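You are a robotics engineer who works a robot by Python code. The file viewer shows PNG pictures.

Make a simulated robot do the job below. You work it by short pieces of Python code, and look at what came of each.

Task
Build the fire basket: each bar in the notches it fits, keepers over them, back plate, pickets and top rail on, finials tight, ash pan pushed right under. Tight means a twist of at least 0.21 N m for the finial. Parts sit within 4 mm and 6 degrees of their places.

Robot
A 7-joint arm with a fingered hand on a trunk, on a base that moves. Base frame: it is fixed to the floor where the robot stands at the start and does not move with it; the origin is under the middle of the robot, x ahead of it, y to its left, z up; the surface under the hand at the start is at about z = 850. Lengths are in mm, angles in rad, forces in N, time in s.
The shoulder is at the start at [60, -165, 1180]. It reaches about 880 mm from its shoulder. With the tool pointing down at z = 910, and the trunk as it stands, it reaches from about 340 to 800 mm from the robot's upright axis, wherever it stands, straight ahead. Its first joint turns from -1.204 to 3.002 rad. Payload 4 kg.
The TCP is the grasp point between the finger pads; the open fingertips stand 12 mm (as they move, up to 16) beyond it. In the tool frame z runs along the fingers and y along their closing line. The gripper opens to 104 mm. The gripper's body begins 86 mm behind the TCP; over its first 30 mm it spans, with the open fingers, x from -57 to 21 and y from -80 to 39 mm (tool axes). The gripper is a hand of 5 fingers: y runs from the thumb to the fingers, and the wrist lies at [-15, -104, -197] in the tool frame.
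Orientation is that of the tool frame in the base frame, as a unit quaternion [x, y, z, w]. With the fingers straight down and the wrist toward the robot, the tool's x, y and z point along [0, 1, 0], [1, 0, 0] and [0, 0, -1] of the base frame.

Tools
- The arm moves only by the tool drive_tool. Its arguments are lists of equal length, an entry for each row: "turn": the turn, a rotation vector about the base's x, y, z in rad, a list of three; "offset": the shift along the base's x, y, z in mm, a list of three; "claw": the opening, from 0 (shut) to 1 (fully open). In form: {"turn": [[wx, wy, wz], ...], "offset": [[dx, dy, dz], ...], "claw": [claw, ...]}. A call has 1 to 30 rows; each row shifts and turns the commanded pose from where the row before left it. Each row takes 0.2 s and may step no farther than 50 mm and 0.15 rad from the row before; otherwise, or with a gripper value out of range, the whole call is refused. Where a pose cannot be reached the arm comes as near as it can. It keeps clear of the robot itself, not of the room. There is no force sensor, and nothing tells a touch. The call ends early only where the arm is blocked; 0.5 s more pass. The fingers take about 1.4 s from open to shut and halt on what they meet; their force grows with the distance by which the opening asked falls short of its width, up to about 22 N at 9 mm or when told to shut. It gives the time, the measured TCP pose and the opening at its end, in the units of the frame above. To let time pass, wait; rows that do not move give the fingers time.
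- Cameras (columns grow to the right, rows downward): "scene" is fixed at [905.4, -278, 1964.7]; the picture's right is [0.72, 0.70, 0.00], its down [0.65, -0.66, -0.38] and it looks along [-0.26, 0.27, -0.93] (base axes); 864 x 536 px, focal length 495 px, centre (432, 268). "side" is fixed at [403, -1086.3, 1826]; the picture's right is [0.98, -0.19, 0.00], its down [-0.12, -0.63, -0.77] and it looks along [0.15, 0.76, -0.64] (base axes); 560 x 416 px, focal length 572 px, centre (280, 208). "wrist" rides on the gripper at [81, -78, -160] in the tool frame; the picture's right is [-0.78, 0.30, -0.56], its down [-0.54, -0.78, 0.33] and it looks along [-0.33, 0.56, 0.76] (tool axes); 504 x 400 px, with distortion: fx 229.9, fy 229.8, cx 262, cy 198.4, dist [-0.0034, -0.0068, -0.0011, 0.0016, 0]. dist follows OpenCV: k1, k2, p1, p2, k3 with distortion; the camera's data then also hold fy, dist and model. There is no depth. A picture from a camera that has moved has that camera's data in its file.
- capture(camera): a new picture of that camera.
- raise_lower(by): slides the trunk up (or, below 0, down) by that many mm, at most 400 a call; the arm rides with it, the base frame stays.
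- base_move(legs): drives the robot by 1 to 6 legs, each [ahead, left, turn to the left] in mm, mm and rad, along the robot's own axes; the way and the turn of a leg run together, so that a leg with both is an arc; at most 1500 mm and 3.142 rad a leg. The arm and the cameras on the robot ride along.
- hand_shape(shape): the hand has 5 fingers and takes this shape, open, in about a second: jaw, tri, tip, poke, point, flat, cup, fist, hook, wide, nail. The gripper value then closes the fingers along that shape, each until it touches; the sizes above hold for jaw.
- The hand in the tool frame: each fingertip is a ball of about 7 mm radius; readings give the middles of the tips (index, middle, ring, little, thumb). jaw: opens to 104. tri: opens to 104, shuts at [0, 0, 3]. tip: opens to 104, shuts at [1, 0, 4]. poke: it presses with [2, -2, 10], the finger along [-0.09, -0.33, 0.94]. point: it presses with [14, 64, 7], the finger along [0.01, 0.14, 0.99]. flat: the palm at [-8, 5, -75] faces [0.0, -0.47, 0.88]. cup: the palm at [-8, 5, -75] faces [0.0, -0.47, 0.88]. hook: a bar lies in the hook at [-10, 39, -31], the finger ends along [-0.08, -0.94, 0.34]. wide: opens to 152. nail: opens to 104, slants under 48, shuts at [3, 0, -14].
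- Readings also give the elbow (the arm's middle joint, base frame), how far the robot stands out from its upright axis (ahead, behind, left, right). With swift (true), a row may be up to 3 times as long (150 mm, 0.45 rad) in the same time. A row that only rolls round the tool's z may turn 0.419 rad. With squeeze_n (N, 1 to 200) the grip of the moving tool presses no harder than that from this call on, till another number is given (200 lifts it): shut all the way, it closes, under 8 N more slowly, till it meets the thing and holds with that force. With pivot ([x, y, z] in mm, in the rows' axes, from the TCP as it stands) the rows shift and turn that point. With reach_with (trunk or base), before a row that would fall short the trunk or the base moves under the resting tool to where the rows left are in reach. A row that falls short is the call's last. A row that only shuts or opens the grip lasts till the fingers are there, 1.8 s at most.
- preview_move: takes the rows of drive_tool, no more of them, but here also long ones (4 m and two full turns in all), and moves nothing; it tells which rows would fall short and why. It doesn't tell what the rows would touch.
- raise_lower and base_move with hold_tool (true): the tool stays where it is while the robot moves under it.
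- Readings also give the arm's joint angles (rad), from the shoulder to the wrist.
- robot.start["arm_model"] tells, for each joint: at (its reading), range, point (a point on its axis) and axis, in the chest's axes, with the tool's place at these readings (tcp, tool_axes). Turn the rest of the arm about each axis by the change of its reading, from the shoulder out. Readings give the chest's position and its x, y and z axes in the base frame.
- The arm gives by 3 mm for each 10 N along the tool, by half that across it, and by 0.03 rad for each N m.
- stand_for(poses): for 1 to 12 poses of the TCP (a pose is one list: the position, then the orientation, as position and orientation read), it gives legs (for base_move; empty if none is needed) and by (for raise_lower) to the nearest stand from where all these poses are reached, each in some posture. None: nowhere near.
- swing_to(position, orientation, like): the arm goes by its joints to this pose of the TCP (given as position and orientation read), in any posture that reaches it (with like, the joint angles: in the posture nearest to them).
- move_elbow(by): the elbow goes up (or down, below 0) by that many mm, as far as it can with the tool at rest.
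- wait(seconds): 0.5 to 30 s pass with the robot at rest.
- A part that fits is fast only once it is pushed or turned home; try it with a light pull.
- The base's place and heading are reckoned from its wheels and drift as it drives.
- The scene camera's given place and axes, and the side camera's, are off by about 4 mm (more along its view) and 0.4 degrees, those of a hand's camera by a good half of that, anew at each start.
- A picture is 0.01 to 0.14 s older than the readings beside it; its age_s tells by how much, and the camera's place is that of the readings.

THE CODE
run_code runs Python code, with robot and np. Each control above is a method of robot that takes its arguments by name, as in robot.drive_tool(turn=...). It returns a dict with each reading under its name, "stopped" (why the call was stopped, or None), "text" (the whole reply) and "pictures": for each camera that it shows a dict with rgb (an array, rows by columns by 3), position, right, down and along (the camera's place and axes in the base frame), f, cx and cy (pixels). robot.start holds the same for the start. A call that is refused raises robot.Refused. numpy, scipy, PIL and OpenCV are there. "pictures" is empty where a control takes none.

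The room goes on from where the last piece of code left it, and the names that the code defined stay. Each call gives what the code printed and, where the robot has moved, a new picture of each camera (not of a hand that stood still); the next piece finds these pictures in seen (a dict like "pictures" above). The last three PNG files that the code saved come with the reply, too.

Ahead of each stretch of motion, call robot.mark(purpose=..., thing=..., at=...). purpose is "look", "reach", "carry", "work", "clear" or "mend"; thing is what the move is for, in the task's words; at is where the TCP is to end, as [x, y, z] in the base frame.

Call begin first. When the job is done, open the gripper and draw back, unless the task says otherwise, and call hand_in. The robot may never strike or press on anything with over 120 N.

Request:
begin()

```text
The code runs in /workdir/runs/start0.
clock: 0.0
position: [510.6, -105.5, 1143.0]
orientation: [0.706, 0.708, 0.0, -0.001]
finger_gap: 103.5
shape: jaw
fingertips: [[6.0, 57.9, 2.9], [-10.9, 58.9, 4.3], [-27.0, 58.6, -0.2], [-42.8, 57.3, -19.0], [-0.1, -58.5, 2.0]]
joint angles: [1.525, 0.74, -0.977, 2.03, -1.99, 1.85, -2.063]
elbow: [322.3, -381.7, 1178.6]
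trunk travel left (down, up): [-675.0, 235.0]
robot x, y, heading: [-1.3, -0.8, -0.001]
stands out: [588.0, 240.0, 240.0, 461.0]
chest position: [3.1, -3.6, 1179.8]
chest axes: [[1.0, 0.0, -0.0026], [0.0, 1.0, 0.0025], [0.0026, -0.0025, 1.0]]
at 0 s; pictures: scene, wrist, side
```

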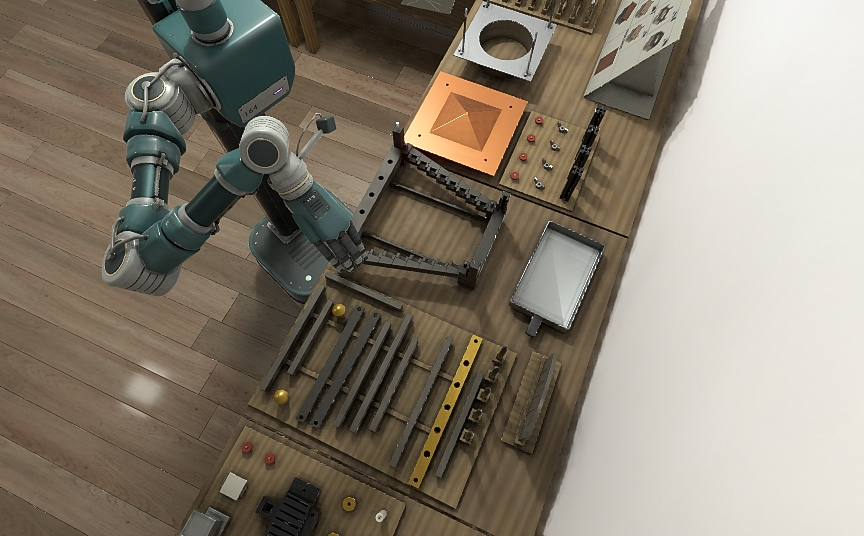

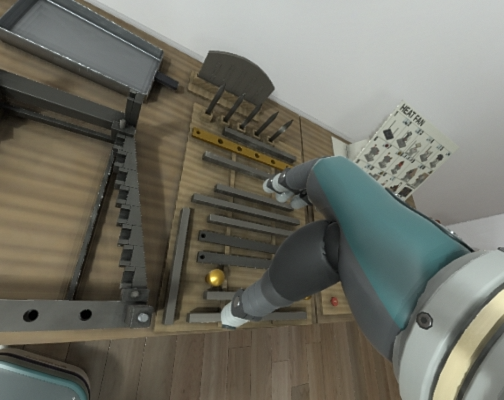

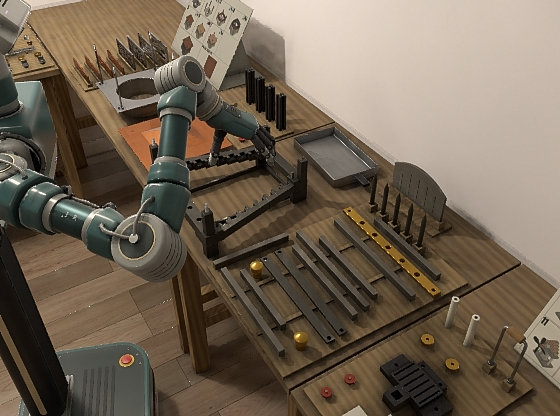

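```python
import numpy as np, cv2, os
from PIL import Image
print(os.getcwd())
print(robot.start.keys())
for k,v in robot.start.items():
    if k!='pictures': print(k, v)
P=robot.start['pictures']
for c,p in P.items():
    print(c, {k:(v if k!='rgb' else v.shape) for k,v in p.items()})
def crop(p,x0,y0,x1,y1,s,name):
    im=Image.fromarray(p['rgb']).crop((x0,y0,x1,y1)).resize((int((x1-x0)*s),int((y1-y0)*s)),Image.LANCZOS)
    im.save(name)
crop(P['scene'],230,250,580,530,4,'a.png')
crop(P['scene'],330,100,630,350,4,'b.png')
crop(P['side'],170,120,490,380,4,'c.png')
```

```text
/workdir/runs/start0
dict_keys(['stopped', 'text', 'clock', 'position', 'orientation', 'finger_gap', 'shape', 'fingertips', 'joint angles', 'elbow', 'trunk travel left (down, up)', 'robot x, y, heading', 'stands out', 'chest position', 'chest axes', 'pictures', 'arm_model'])
stopped None
text clock: 0.0
position: [510.6, -105.5, 1143.0]
orientation: [0.706, 0.708, 0.0, -0.001]
finger_gap: 103.5
shape: jaw
fingertips: [[6.0, 57.9, 2.9], [-10.9, 58.9, 4.3], [-27.0, 58.6, -0.2], [-42.8, 57.3, -19.0], [-0.1, -58.5, 2.0]]
joint angles: [1.525, 0.74, -0.977, 2.03, -1.99, 1.85, -2.063]
elbow: [322.3, -381.7, 1178.6]
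trunk travel left (down, up): [-675.0, 235.0]
robot x, y, heading: [-1.3, -0.8, -0.001]
stands out: [588.0, 240.0, 240.0, 461.0]
chest position: [3.1, -3.6, 1179.8]
chest axes: [[1.0, 0.0, -0.0026], [0.0, 1.0, 0.0025], [0.0026, -0.0025, 1.0]]
clock 0.0
position [510.6, -105.5, 1143.0]
orientation [0.706, 0.708, 0.0, -0.001]
finger_gap 103.5
shape jaw
fingertips [[6.0, 57.9, 2.9], [-10.9, 58.9, 4.3], [-27.0, 58.6, -0.2], [-42.8, 57.3, -19.0], [-0.1, -58.5, 2.0]]
joint angles [1.525, 0.74, -0.977, 2.03, -1.99, 1.85, -2.063]
elbow [322.3, -381.7, 1178.6]
trunk travel left (down, up) [-675.0, 235.0]
robot x, y, heading [-1.3, -0.8, -0.001]
stands out [588.0, 240.0, 240.0, 461.0]
chest position [3.1, -3.6, 1179.8]
chest axes [[1.0, 0.0, -0.0026], [0.0, 1.0, 0.0025], [0.0026, -0.0025, 1.0]]
arm_model {'at': [1.52542, 0.73967, -0.97721, 2.02982, -1.9895, 1.85022, -2.0635], 'range': [[-1.15192, 2.96706], [-0.40143, 2.56563], [-2.56563, 2.56563], [0.03491, 2.51327], [-2.86234, 2.86234], [-2.00713, 2.00713], [-3.00197, 3.00197]], 'point': [[57.0, -92.1, 0.3], [57.0, -162.1, 0.5], [132.2, -230.9, -2.6], [319.5, -379.0, 0.9], [357.9, -298.8, 55.4], [400.3, -114.1, 162.4], [433.6, -114.2, 118.6]], 'axis': [[0.0, -1.0, 0.0025], [-0.0429, -0.0025, -0.9991], [0.738, -0.6742, -0.03], [-0.3411, -0.411, 0.8454], [0.195, 0.8488, 0.4914], [-0.7014, 0.4709, -0.535], [0.6052, -0.0031, -0.7961]], 'slides': [False, False, False, False, False, False, False], 'tcp': [505.6, -99.8, -34.5], 'tool_axes': [[0.0, 1.0, -0.0038], [1.0, 0.0, 0.0042], [0.0042, -0.0038, -1.0]]}
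scene {'position': array([ 905.4, -278. , 1964.7]), 'right': array([0.7156, 0.6985, 0.    ]), 'down': array([ 0.6472, -0.663 , -0.3762]), 'along': array([-0.2628,  0.2692, -0.9265]), 'f': 495.0, 'cx': 432.0, 'cy': 268.0, 'age_s': 0.025, 'rgb': (536, 864, 3)}
wrist {'position': array([ 432.4,  -23.2, 1302. ]), 'right': array([ 0.2966, -0.7758,  0.557 ]), 'down': array([-0.7757, -0.5359, -0.3333]), 'along': array([ 0.557 , -0.3332, -0.7607]), 'f': 229.9, 'cx': 262.0, 'cy': 198.4, 'fy': 229.8, 'dist': array([-0.0034, -0.0068, -0.0011,  0.0016,  0.    ]), 'model': 'radial', 'age_s': 0.04, 'rgb': (400, 504, 3)}
side {'position': array([  403. , -1086.3,  1826. ]), 'right': array([ 0.982 , -0.1891,  0.    ]), 'down': array([-0.1209, -0.6278, -0.7689]), 'along': array([ 0.1454,  0.7551, -0.6393]), 'f': 571.5, 'cx': 280.0, 'cy': 208.0, 'age_s': 0.023, 'rgb': (416, 560, 3)}
at 0 s; pictures: a.png, b.png, c.png
```

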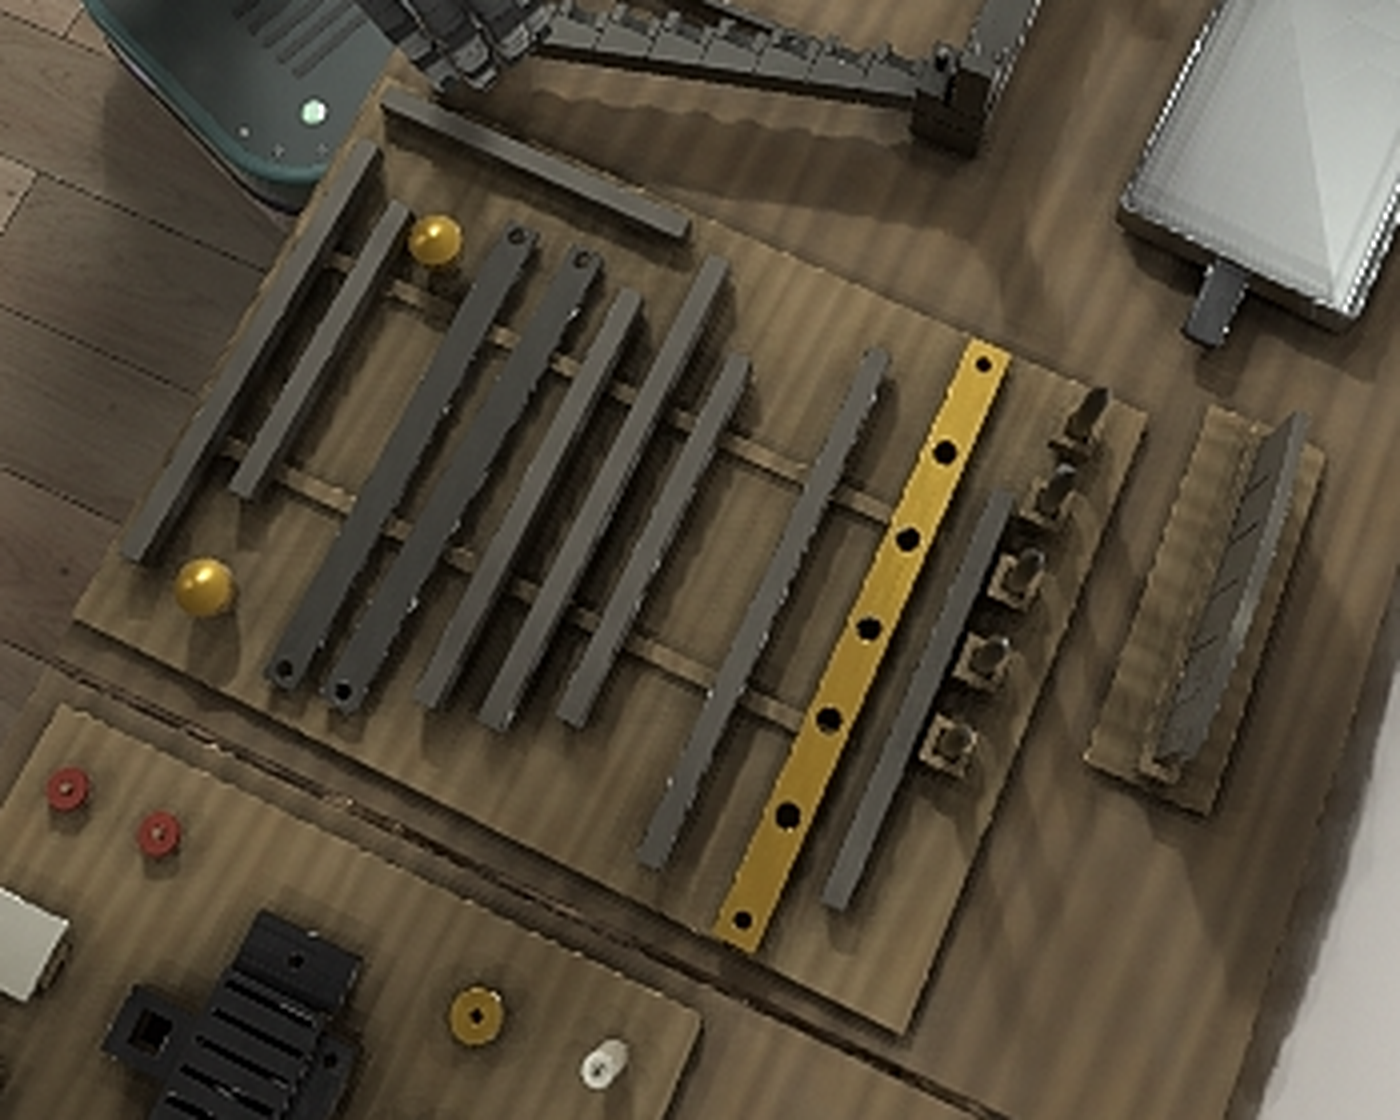

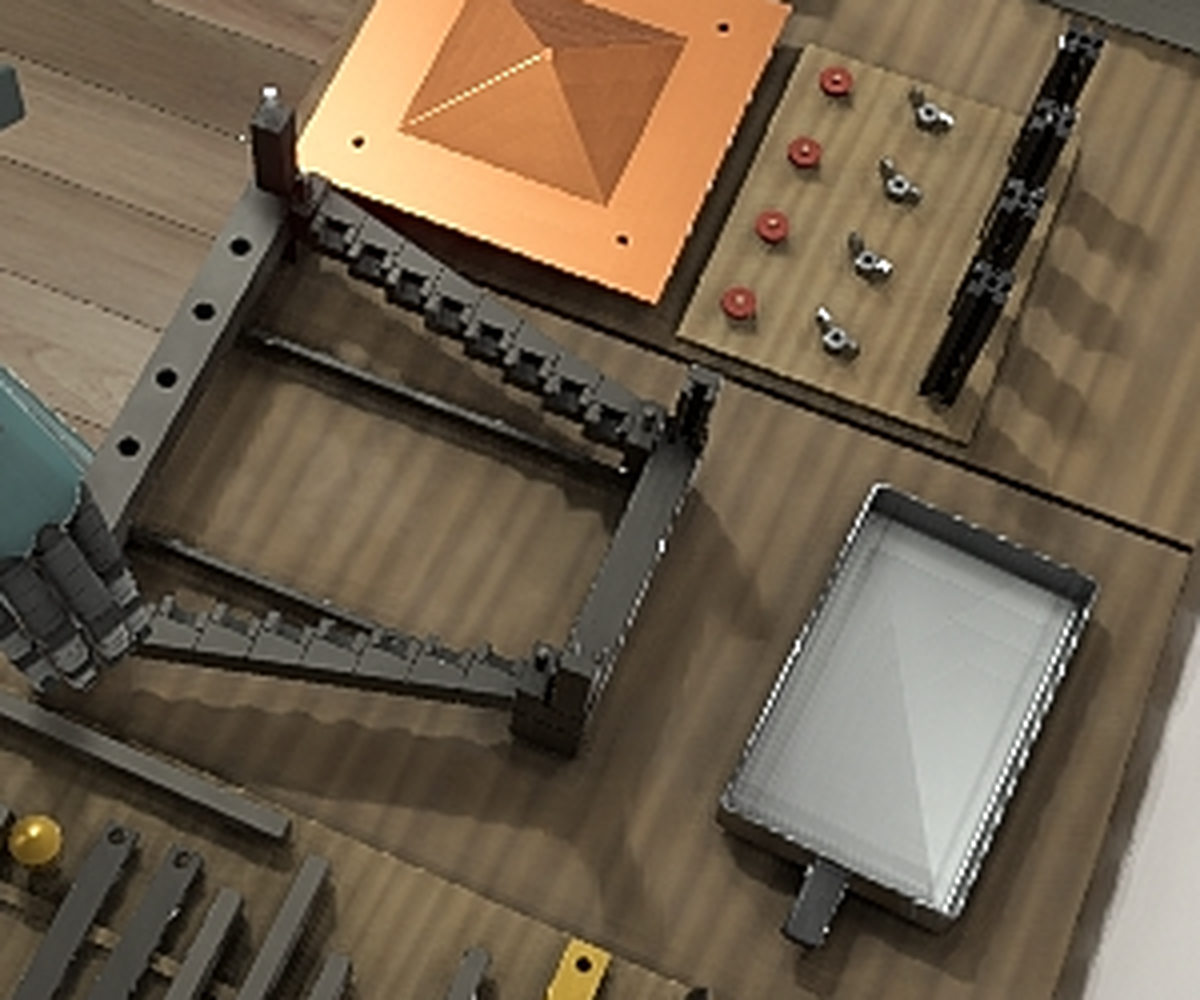

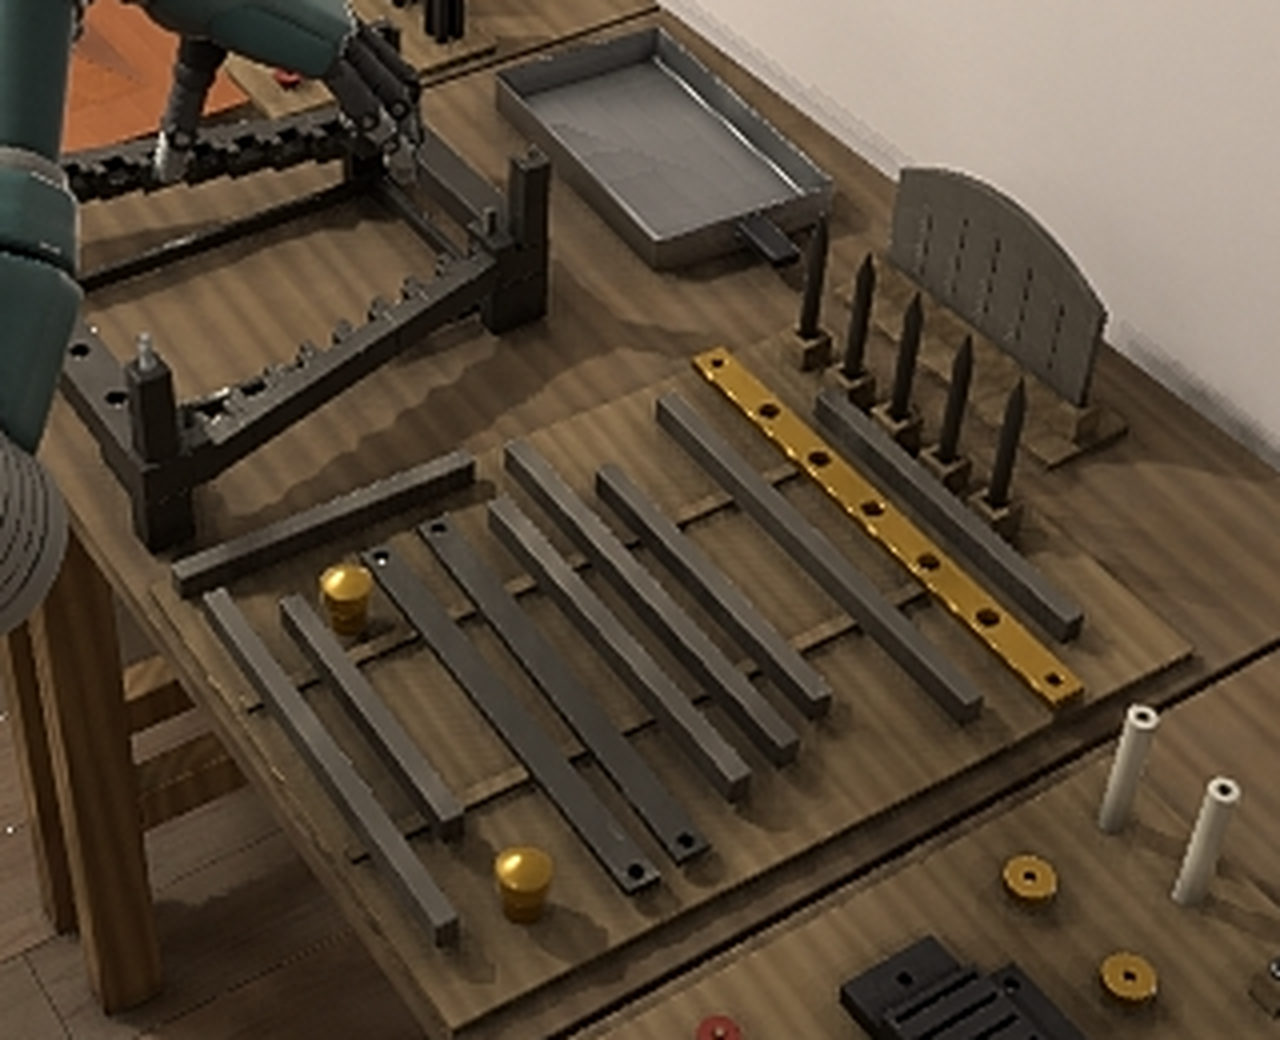

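```python
from scipy.spatial.transform import Rotation as Rot
import pickle
def ray(p,u,v):
    f=p['f']; fy=p.get('fy',f)
    if 'dist' in p:
        K=np.array([[f,0,p['cx']],[0,fy,p['cy']],[0,0,1.]])
        x,y=cv2.undistortPoints(np.array([[[u,v]]],float),K,np.array(p['dist'],float))[0,0]
    else:
        x=(u-p['cx'])/f; y=(v-p['cy'])/fy
    d=x*np.array(p['right'])+y*np.array(p['down'])+np.array(p['along'])
    return np.array(p['position'],float), d/np.linalg.norm(d)
def hit(p,u,v,z):
    o,d=ray(p,u,v); return o+d*(z-o[2])/d[2]
def proj(p,X):
    X=np.atleast_2d(np.array(X,float))-np.array(p['position'])
    x=X@np.array(p['right']); y=X@np.array(p['down']); z=X@np.array(p['along'])
    x=x/z;y=y/z
    f=p['f']; fy=p.get('fy',f)
    if 'dist' in p:
        k1,k2,p1,p2,k3=p['dist']; r2=x*x+y*y
        r=1+k1*r2+k2*r2*r2+k3*r2**3
        x,y=x*r+2*p1*x*y+p2*(r2+2*x*x), y*r+p1*(r2+2*y*y)+2*p2*x*y
    return np.stack([f*x+p['cx'],fy*y+p['cy']],1)
def tri(obs):
    A=np.zeros((3,3));b=np.zeros(3);R=[]
    for p,u,v in obs:
        o,d=ray(p,u,v);M=np.eye(3)-np.outer(d,d);A+=M;b+=M@o;R.append((o,d))
    X=np.linalg.solve(A,b)
    return X,[float(np.linalg.norm(np.cross(X-o,d))) for o,d in R]
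def zoom(p,x0,y0,x1,y1,s,name,pts=None,gamma=1.0,grid=10,lines=None):
    rgb=p['rgb'] if isinstance(p,dict) else p
    M=np.array([[1/s,0,x0],[0,1/s,y0]],float)  # output pixel (i,j) -> source pixel coords
    im=cv2.warpAffine(rgb,M,(int((x1-x0)*s),int((y1-y0)*s)),flags=cv2.INTER_CUBIC|cv2.WARP_INVERSE_MAP)
    if gamma!=1: im=(255*(im/255.)**gamma).astype(np.uint8)
    im=np.ascontiguousarray(im)
    if grid:
        for x in range(int(np.ceil(x0/grid))*grid,int(x1),grid):
            cv2.line(im,(int((x-x0)*s),0),(int((x-x0)*s),8),(255,255,0),1); cv2.putText(im,str(x),(int((x-x0)*s)-12,20),cv2.FONT_HERSHEY_SIMPLEX,0.4,(255,255,0),1)
        for y in range(int(np.ceil(y0/grid))*grid,int(y1),grid):
            cv2.line(im,(0,int((y-y0)*s)),(8,int((y-y0)*s)),(255,255,0),1); cv2.putText(im,str(y),(10,int((y-y0)*s)+4),cv2.FONT_HERSHEY_SIMPLEX,0.4,(255,255,0),1)
    if pts is not None and len(pts):
        for u,v in proj(p,pts):
            cv2.circle(im,(int(round((u-x0)*s)),int(round((v-y0)*s))),2,(255,0,0),-1)
    if lines is not None:
        for a,b in lines:
            q=proj(p,np.linspace(a,b,8)); q=np.round((q-[x0,y0])*s*16).astype(np.int32)
            cv2.polylines(im,[q],False,(0,255,0),1,cv2.LINE_AA,4)
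    Image.fromarray(im).save(name)
P0=P
zoom(P['wrist'],0,0,260,345,4,'a.png',gamma=0.7,grid=20)
zoom(P['wrist'],150,40,340,340,4,'b.png',gamma=0.7,grid=20)
zoom(P['scene'],340,110,520,300,7,'c.png',gamma=0.6)
```

```text
at 0 s; pictures: a.png, b.png, c.png
```

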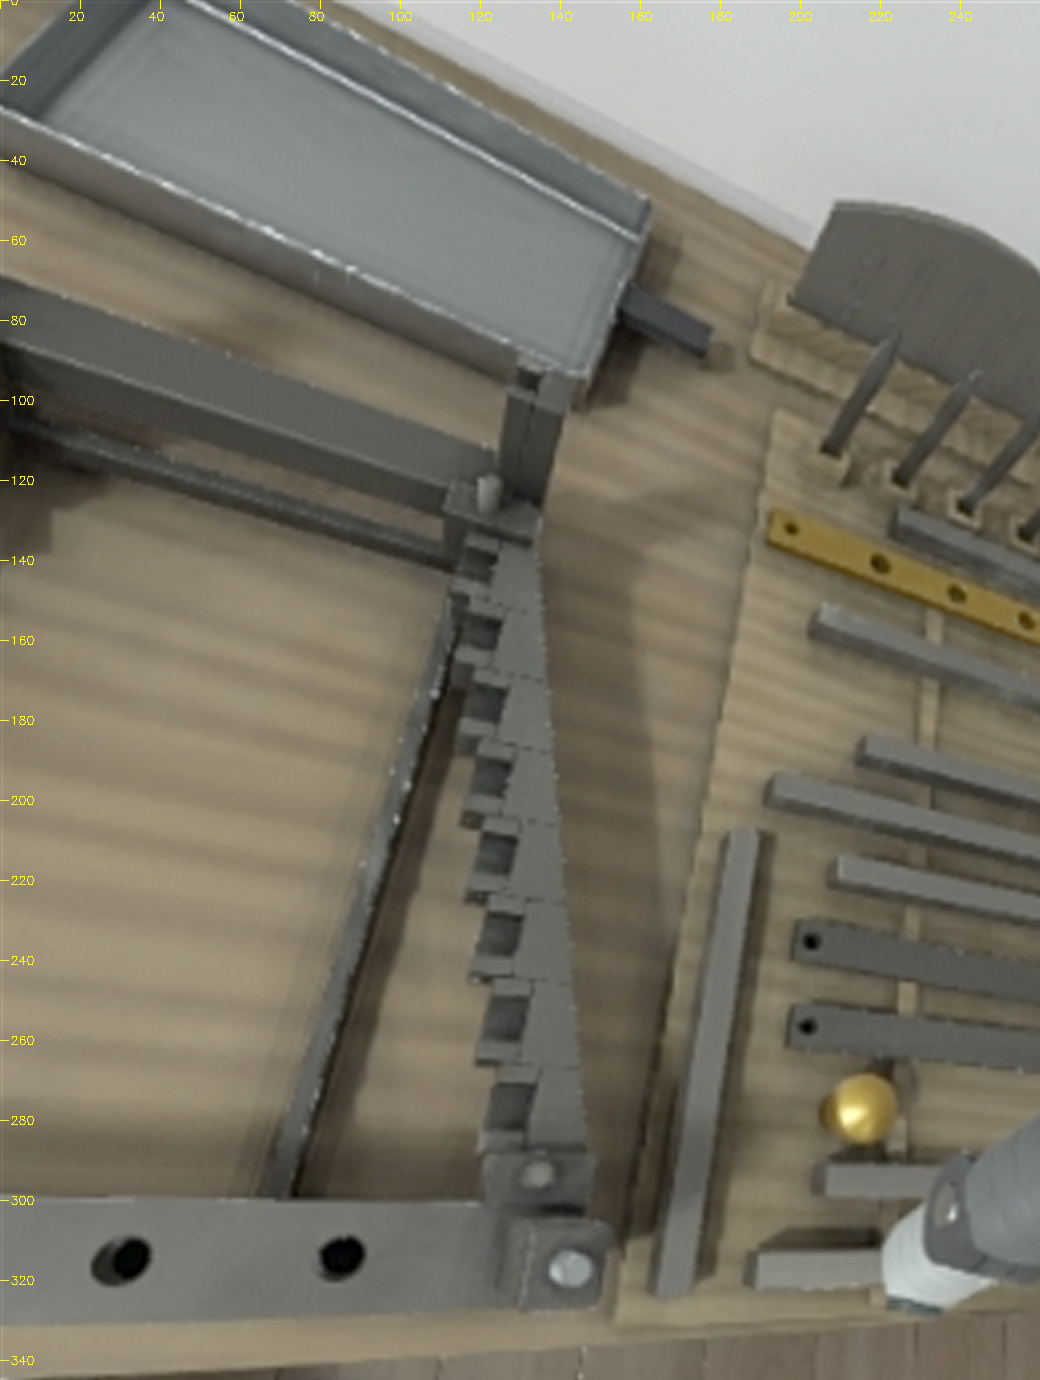

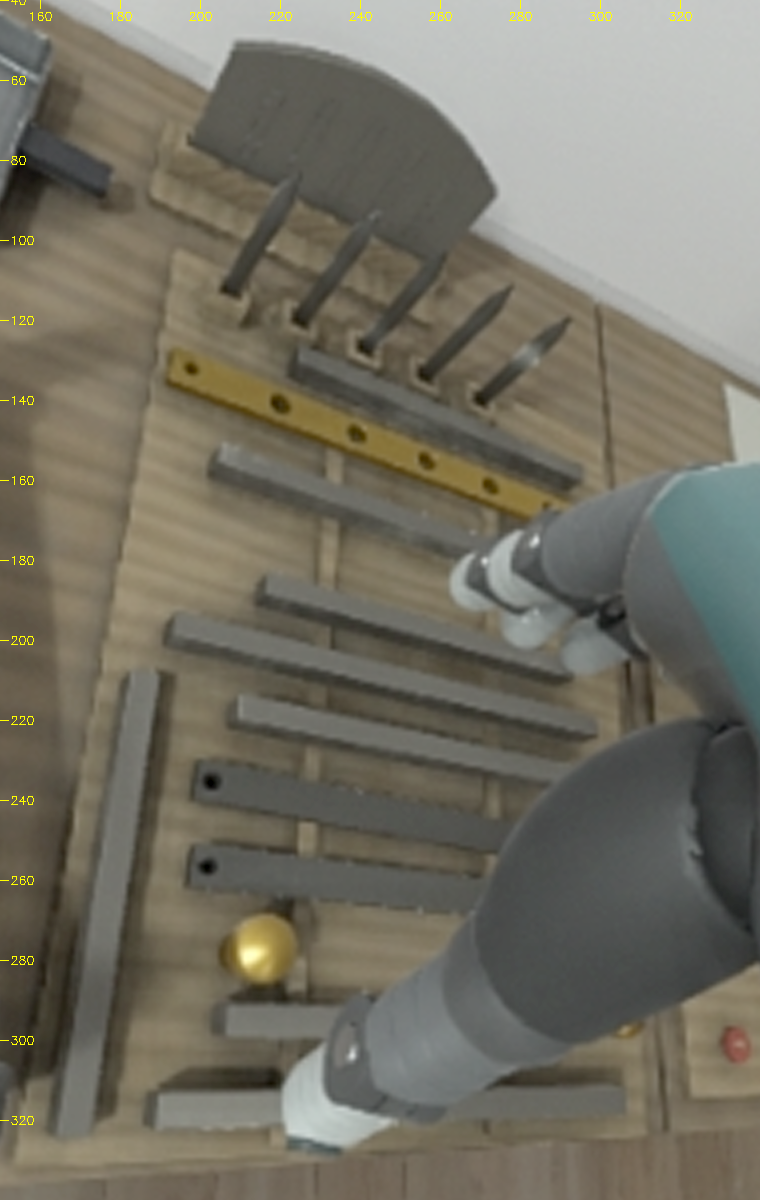

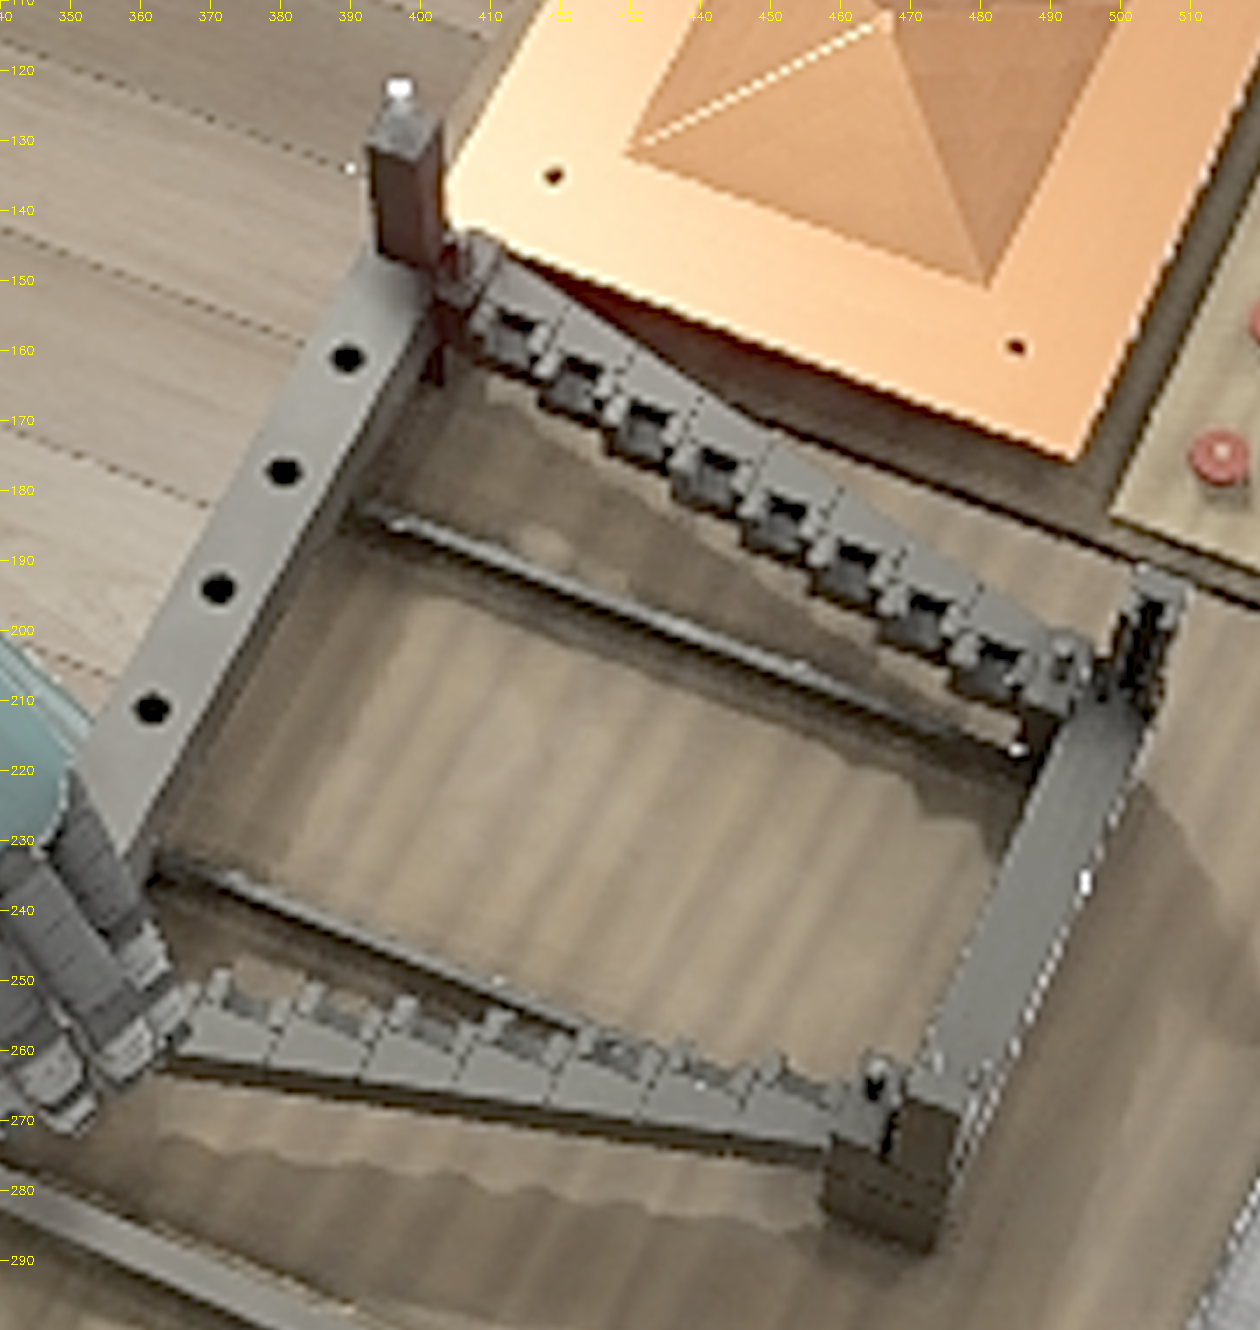

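```python
def ortho(p,x0,x1,y0,y1,z,s,name=None,gamma=0.7,grid=50,T=None):
    # picture: up = +x, left = +y.  T: (origin xy, angle) optional local frame
    xs=np.arange(x1,x0,-1/s); ys=np.arange(y1,y0,-1/s)
    X,Y=np.meshgrid(xs,ys,indexing='ij')
    if T is not None:
        o,a=T; c,sn=np.cos(a),np.sin(a)
        X,Y=o[0]+c*X-sn*Y,o[1]+sn*X+c*Y
    q=proj(p,np.stack([X.ravel(),Y.ravel(),np.full(X.size,z)],1)).astype(np.float32)
    im=cv2.remap(p['rgb'],q[:,0].reshape(X.shape),q[:,1].reshape(X.shape),cv2.INTER_CUBIC)
    im=np.ascontiguousarray((255*(im/255.)**gamma).astype(np.uint8))
    if grid:
        for x in range(int(np.ceil(x0/grid))*grid,int(x1),grid):
            r=int((x1-x)*s); cv2.line(im,(0,r),(10,r),(255,255,0),1); cv2.putText(im,str(x),(12,r+4),cv2.FONT_HERSHEY_SIMPLEX,0.4,(255,255,0),1)
            for y in range(int(np.ceil(y0/grid))*grid,int(y1),grid):
                cv2.circle(im,(int((y1-y)*s),r),1,(0,255,255),-1)
        for y in range(int(np.ceil(y0/grid))*grid,int(y1),grid):
            c_=int((y1-y)*s); cv2.line(im,(c_,0),(c_,10),(255,255,0),1); cv2.putText(im,str(y),(c_-14,22),cv2.FONT_HERSHEY_SIMPLEX,0.4,(255,255,0),1)
    if name: Image.fromarray(im).save(name)
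    return im
ortho(P['scene'],200,1200,-700,500,875,1.2,'a.png')
ortho(P['side'],200,1200,-700,500,875,1.2,'b.png')
ortho(P['wrist'],200,1200,-700,500,875,1.2,'c.png');
```

```text
at 0 s; pictures: a.png, b.png, c.png
```

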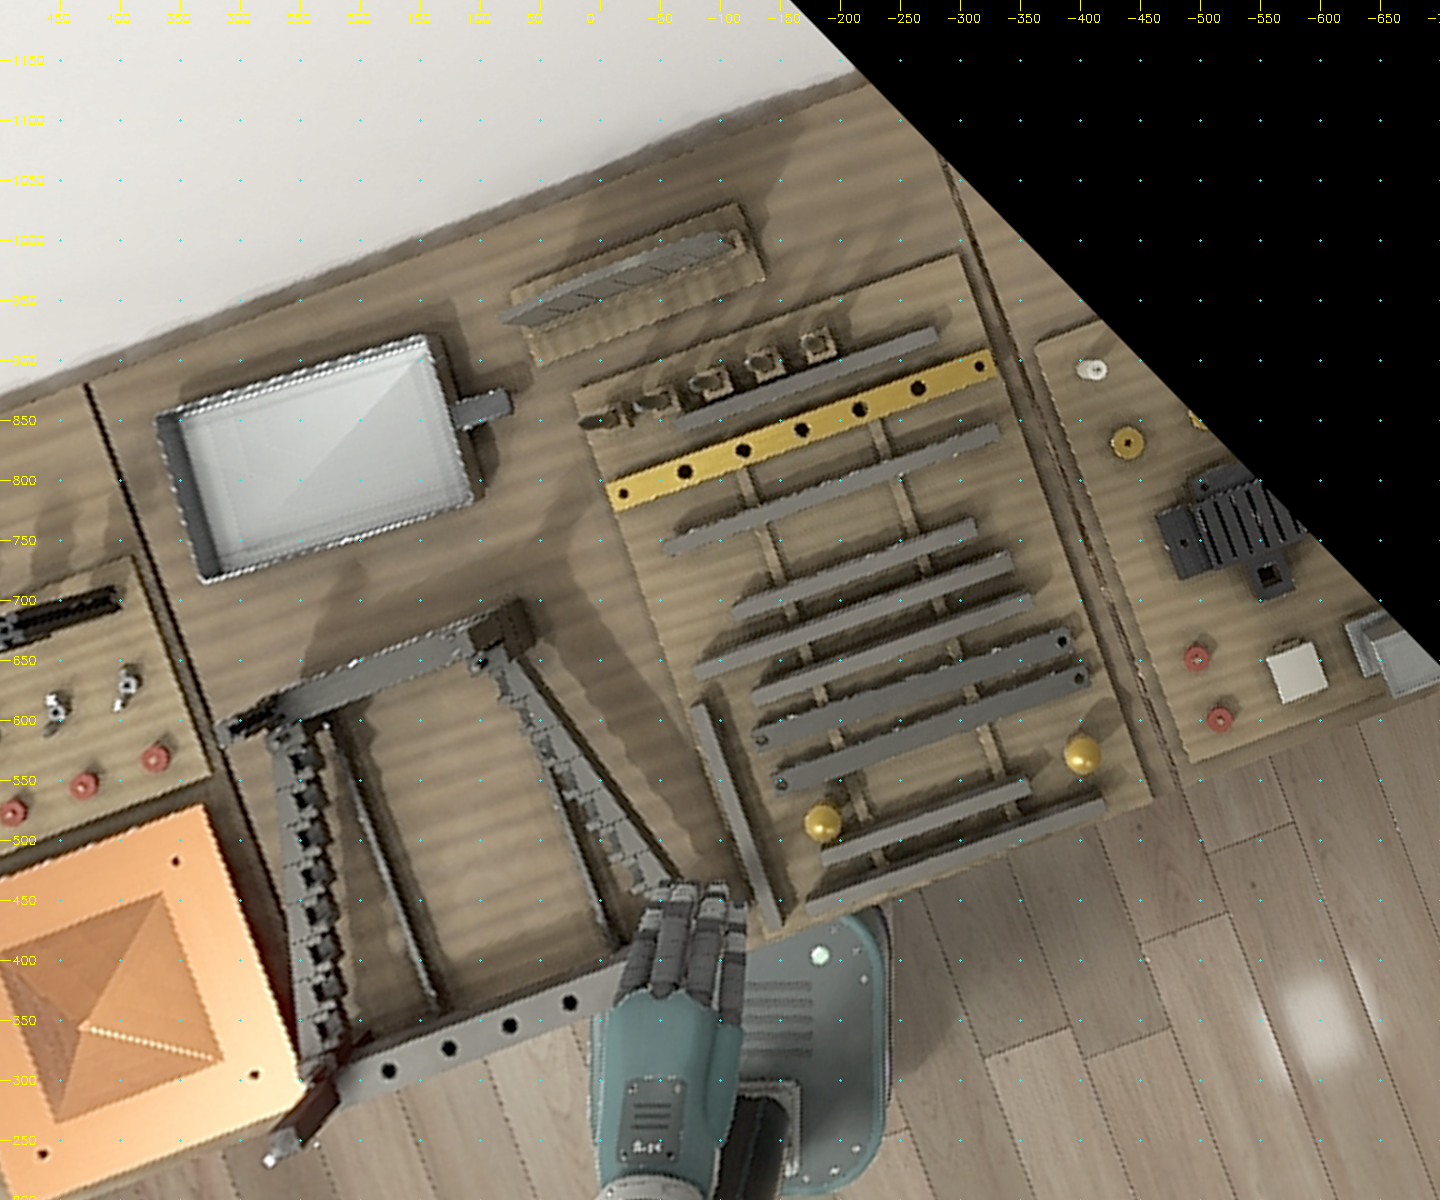

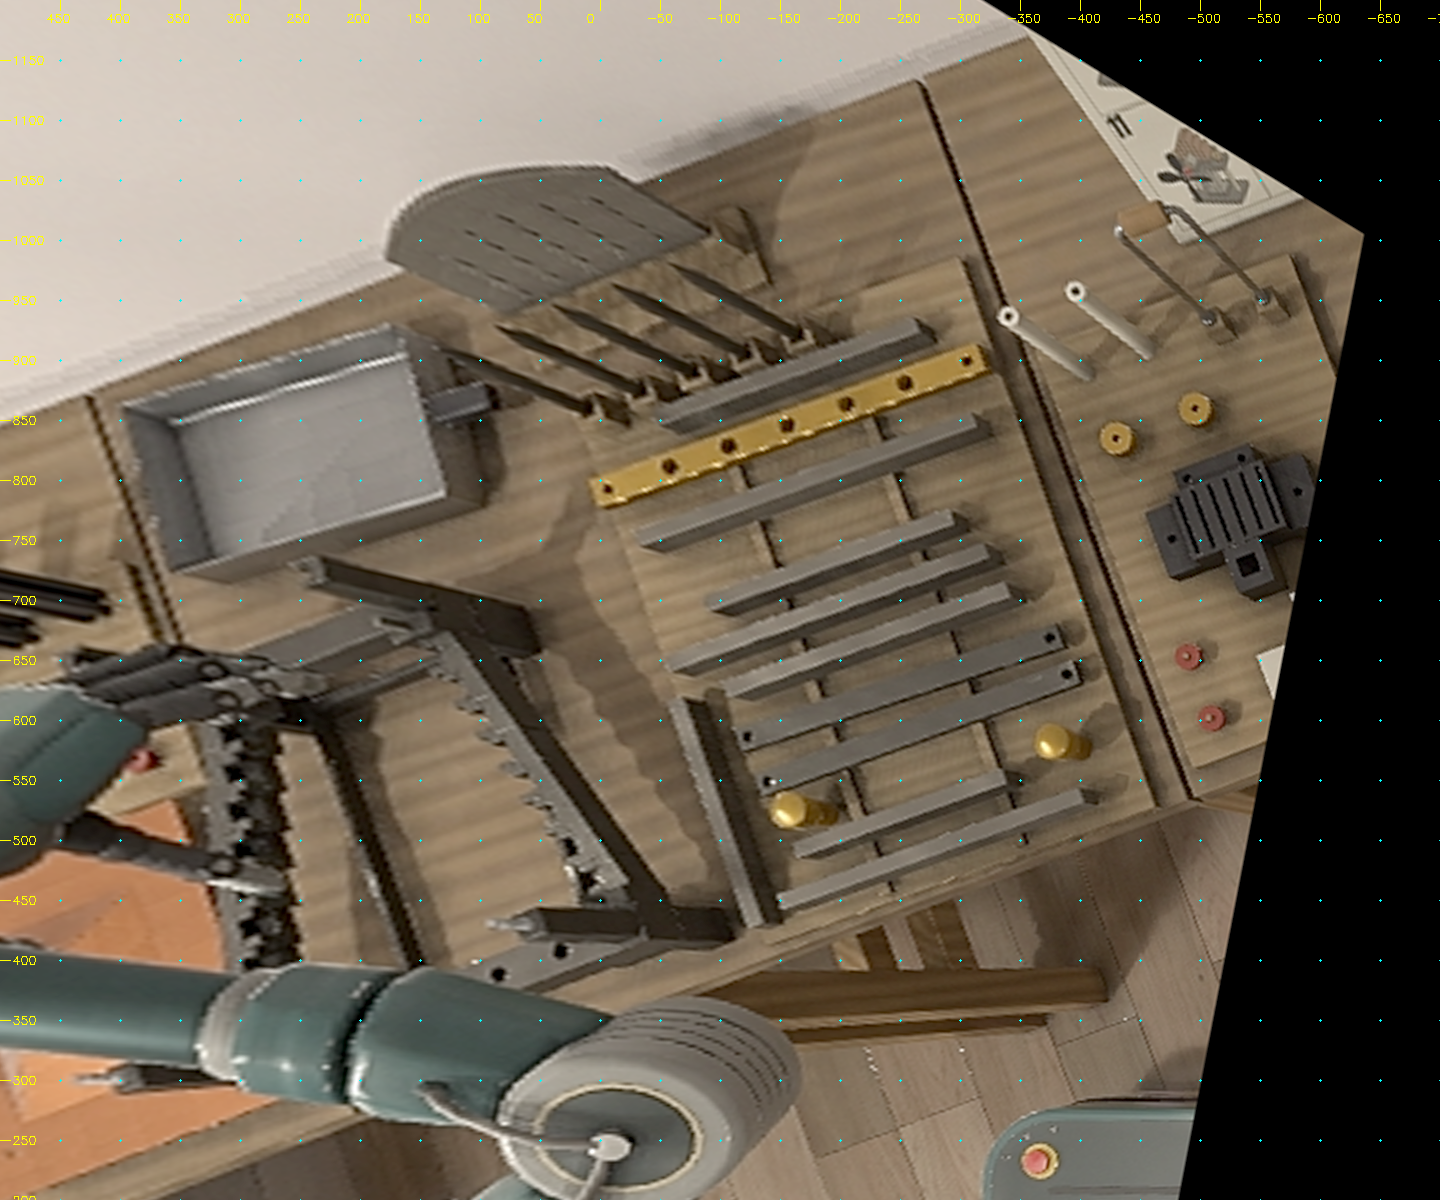

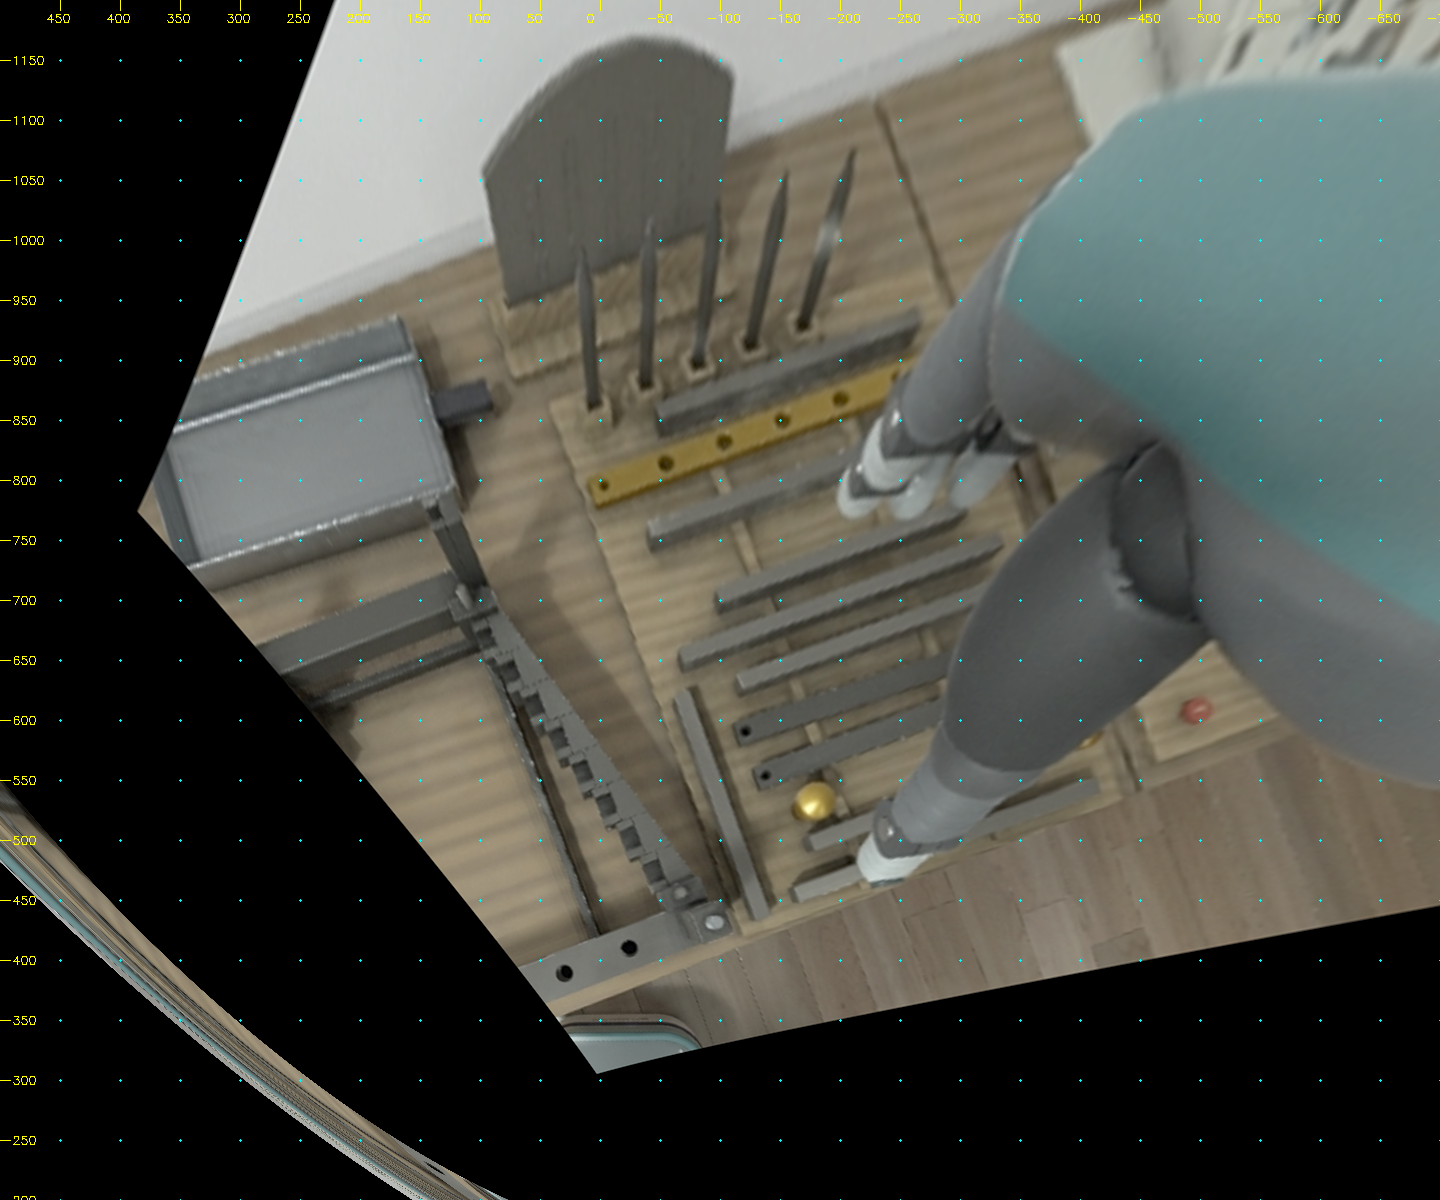

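```python
def gray(p): return cv2.cvtColor(p['rgb'],cv2.COLOR_RGB2GRAY).astype(np.float32)
def blob(p,u,v,r=4,dark=True,it=4,chan=None):
    g=gray(p) if chan is None else chan
    s=8
    for _ in range(it):
        n=int(2*r*s)+1
        M=np.array([[1/s,0,u-r],[0,1/s,v-r]])
        w=cv2.warpAffine(g,M,(n,n),flags=cv2.INTER_LINEAR|cv2.WARP_INVERSE_MAP)
        yy,xx=np.mgrid[0:n,0:n]/s-r
        rr=np.hypot(xx,yy)
        if not dark: w=-w
        bg=np.median(w[(rr>r*0.8)&(rr<=r)]); lo=w[rr<r*0.7].min()
        wt=np.clip((bg-w)/(bg-lo)-0.3,0,0.4)*(rr<r*0.9)
        u+= (wt*xx).sum()/wt.sum(); v+=(wt*yy).sum()/wt.sum()
    return float(u),float(v)
def o2w(c,r): return np.array([1200-r/1.2,500-c/1.2,875.])
F={}
sc={'r0':(623,493),'r1':(685,471),'r2':(743,450),'r3':(802,430),'r4':(860,409),'r5':(918,388),'r6':(980,367),'k1a':(762,740),'k1b':(1062,641),'k2a':(781,785),'k2b':(1079,678),
    'h1':(389,1071),'h2':(449,1048),'h3':(510,1026),'h4':(570,1002),'y1':(1128,443)}
sd={'r0':(607,488),'r1':(669,467),'r2':(728,445),'r3':(787,425),'r4':(846,404),'r5':(905,383),'r6':(966,360),'k1a':(747,736),'k1b':(1049,637),'k2a':(768,781),'k2b':(1066,674),'h4':(499,974),'h5':(560,951),'y1':(1116,438)}
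wr={'r0':(603,485),'r1':(666,463),'r2':(724,442),'r3':(782,420),'r4':(840,399),'k1a':(745,731),'k2a':(765,775),'h4':(565,972),'h5':(629,947)}
for cam,d in (('scene',sc),('side',sd),('wrist',wr)):
    for k,(c,r) in d.items():
        u,v=proj(P[cam],o2w(c,r))[0]
        rad=3 if k[0] in 'ky' or k in('r0','r6') else 4
        if cam=='wrist' and k[0]=='h': rad=9
        F.setdefault(k,{})[cam]=blob(P[cam],u,v,rad)
for k,d in F.items():
    if len(d)>1:
        X,e=tri([(P[c],*uv) for c,uv in d.items()]); print(k,np.round(X,1),np.round(e,1),{c:np.round(uv,1).tolist() for c,uv in d.items()})
zoom(P['side'],180,140,320,270,9,'a.png',gamma=0.6)
zoom(P['side'],285,115,460,280,7,'b.png',gamma=0.7)
zoom(P['side'],0,200,330,416,4,'c.png',gamma=0.7,grid=20)
```

```text
r0 [790.5 -11.3 878.6] [8.8 0.8 8.2] {'scene': [475.4, 340.7], 'side': [348.8, 210.4], 'wrist': [197.7, 132.1]}
r1 [809.3 -62.2 877.9] [9.  1.1 8.3] {'scene': [465.8, 362.7], 'side': [361.8, 222.3], 'wrist': [219.9, 141.0]}
r2 [ 827.1 -110.7  877.5] [9.1 1.  8.4] {'scene': [456.6, 384.5], 'side': [374.3, 234.3], 'wrist': [239.1, 148.5]}
r3 [ 844.6 -159.1  877.2] [9.3 1.  8.7] {'scene': [446.8, 406.8], 'side': [387.5, 246.9], 'wrist': [256.5, 155.2]}
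r4 [ 862.4 -207.5  876.9] [9.3 0.6 8.9] {'scene': [436.8, 429.5], 'side': [401.8, 260.1], 'wrist': [272.4, 161.5]}
r5 [ 876.  -264.4  886.4] [1. 1.] {'scene': [426.5, 453.5], 'side': [416.5, 274.0]}
r6 [ 894.3 -315.   886.2] [0.9 0.9] {'scene': [415.3, 479.6], 'side': [432.9, 289.5]}
k1a [ 586.2 -127.5  879. ] [8.8 1.4 8.1] {'scene': [374.6, 314.5], 'side': [279.1, 251.4], 'wrist': [202.7, 235.4]}
k1b [ 666.9 -383.1  885.6] [1.3 1.3] {'scene': [315.3, 422.4], 'side': [341.0, 329.7]}
k2a [ 549.5 -143.8  878.4] [8.4 1.8 7.8] {'scene': [358.6, 308.6], 'side': [264.8, 258.4], 'wrist': [201.8, 256.6]}
k2b [ 636.6 -397.1  885.9] [1.1 1.1] {'scene': [300.7, 416.7], 'side': [328.5, 337.4]}
h4 [391.2  17.4 928.5] [6.8 2.7 6.7] {'scene': [361.7, 211.3], 'side': [189.4, 207.1], 'wrist': [30.4, 315.4]}
y1 [ 831.1 -437.4  886. ] [1. 1.] {'scene': [348.7, 503.5], 'side': [427.0, 338.5]}
h5 [410.6 -24.  923.3] [2.1 2.1] {'side': [199.1, 219.0], 'wrist': [85.4, 314.4]}
at 0 s; pictures: a.png, b.png, c.png
```

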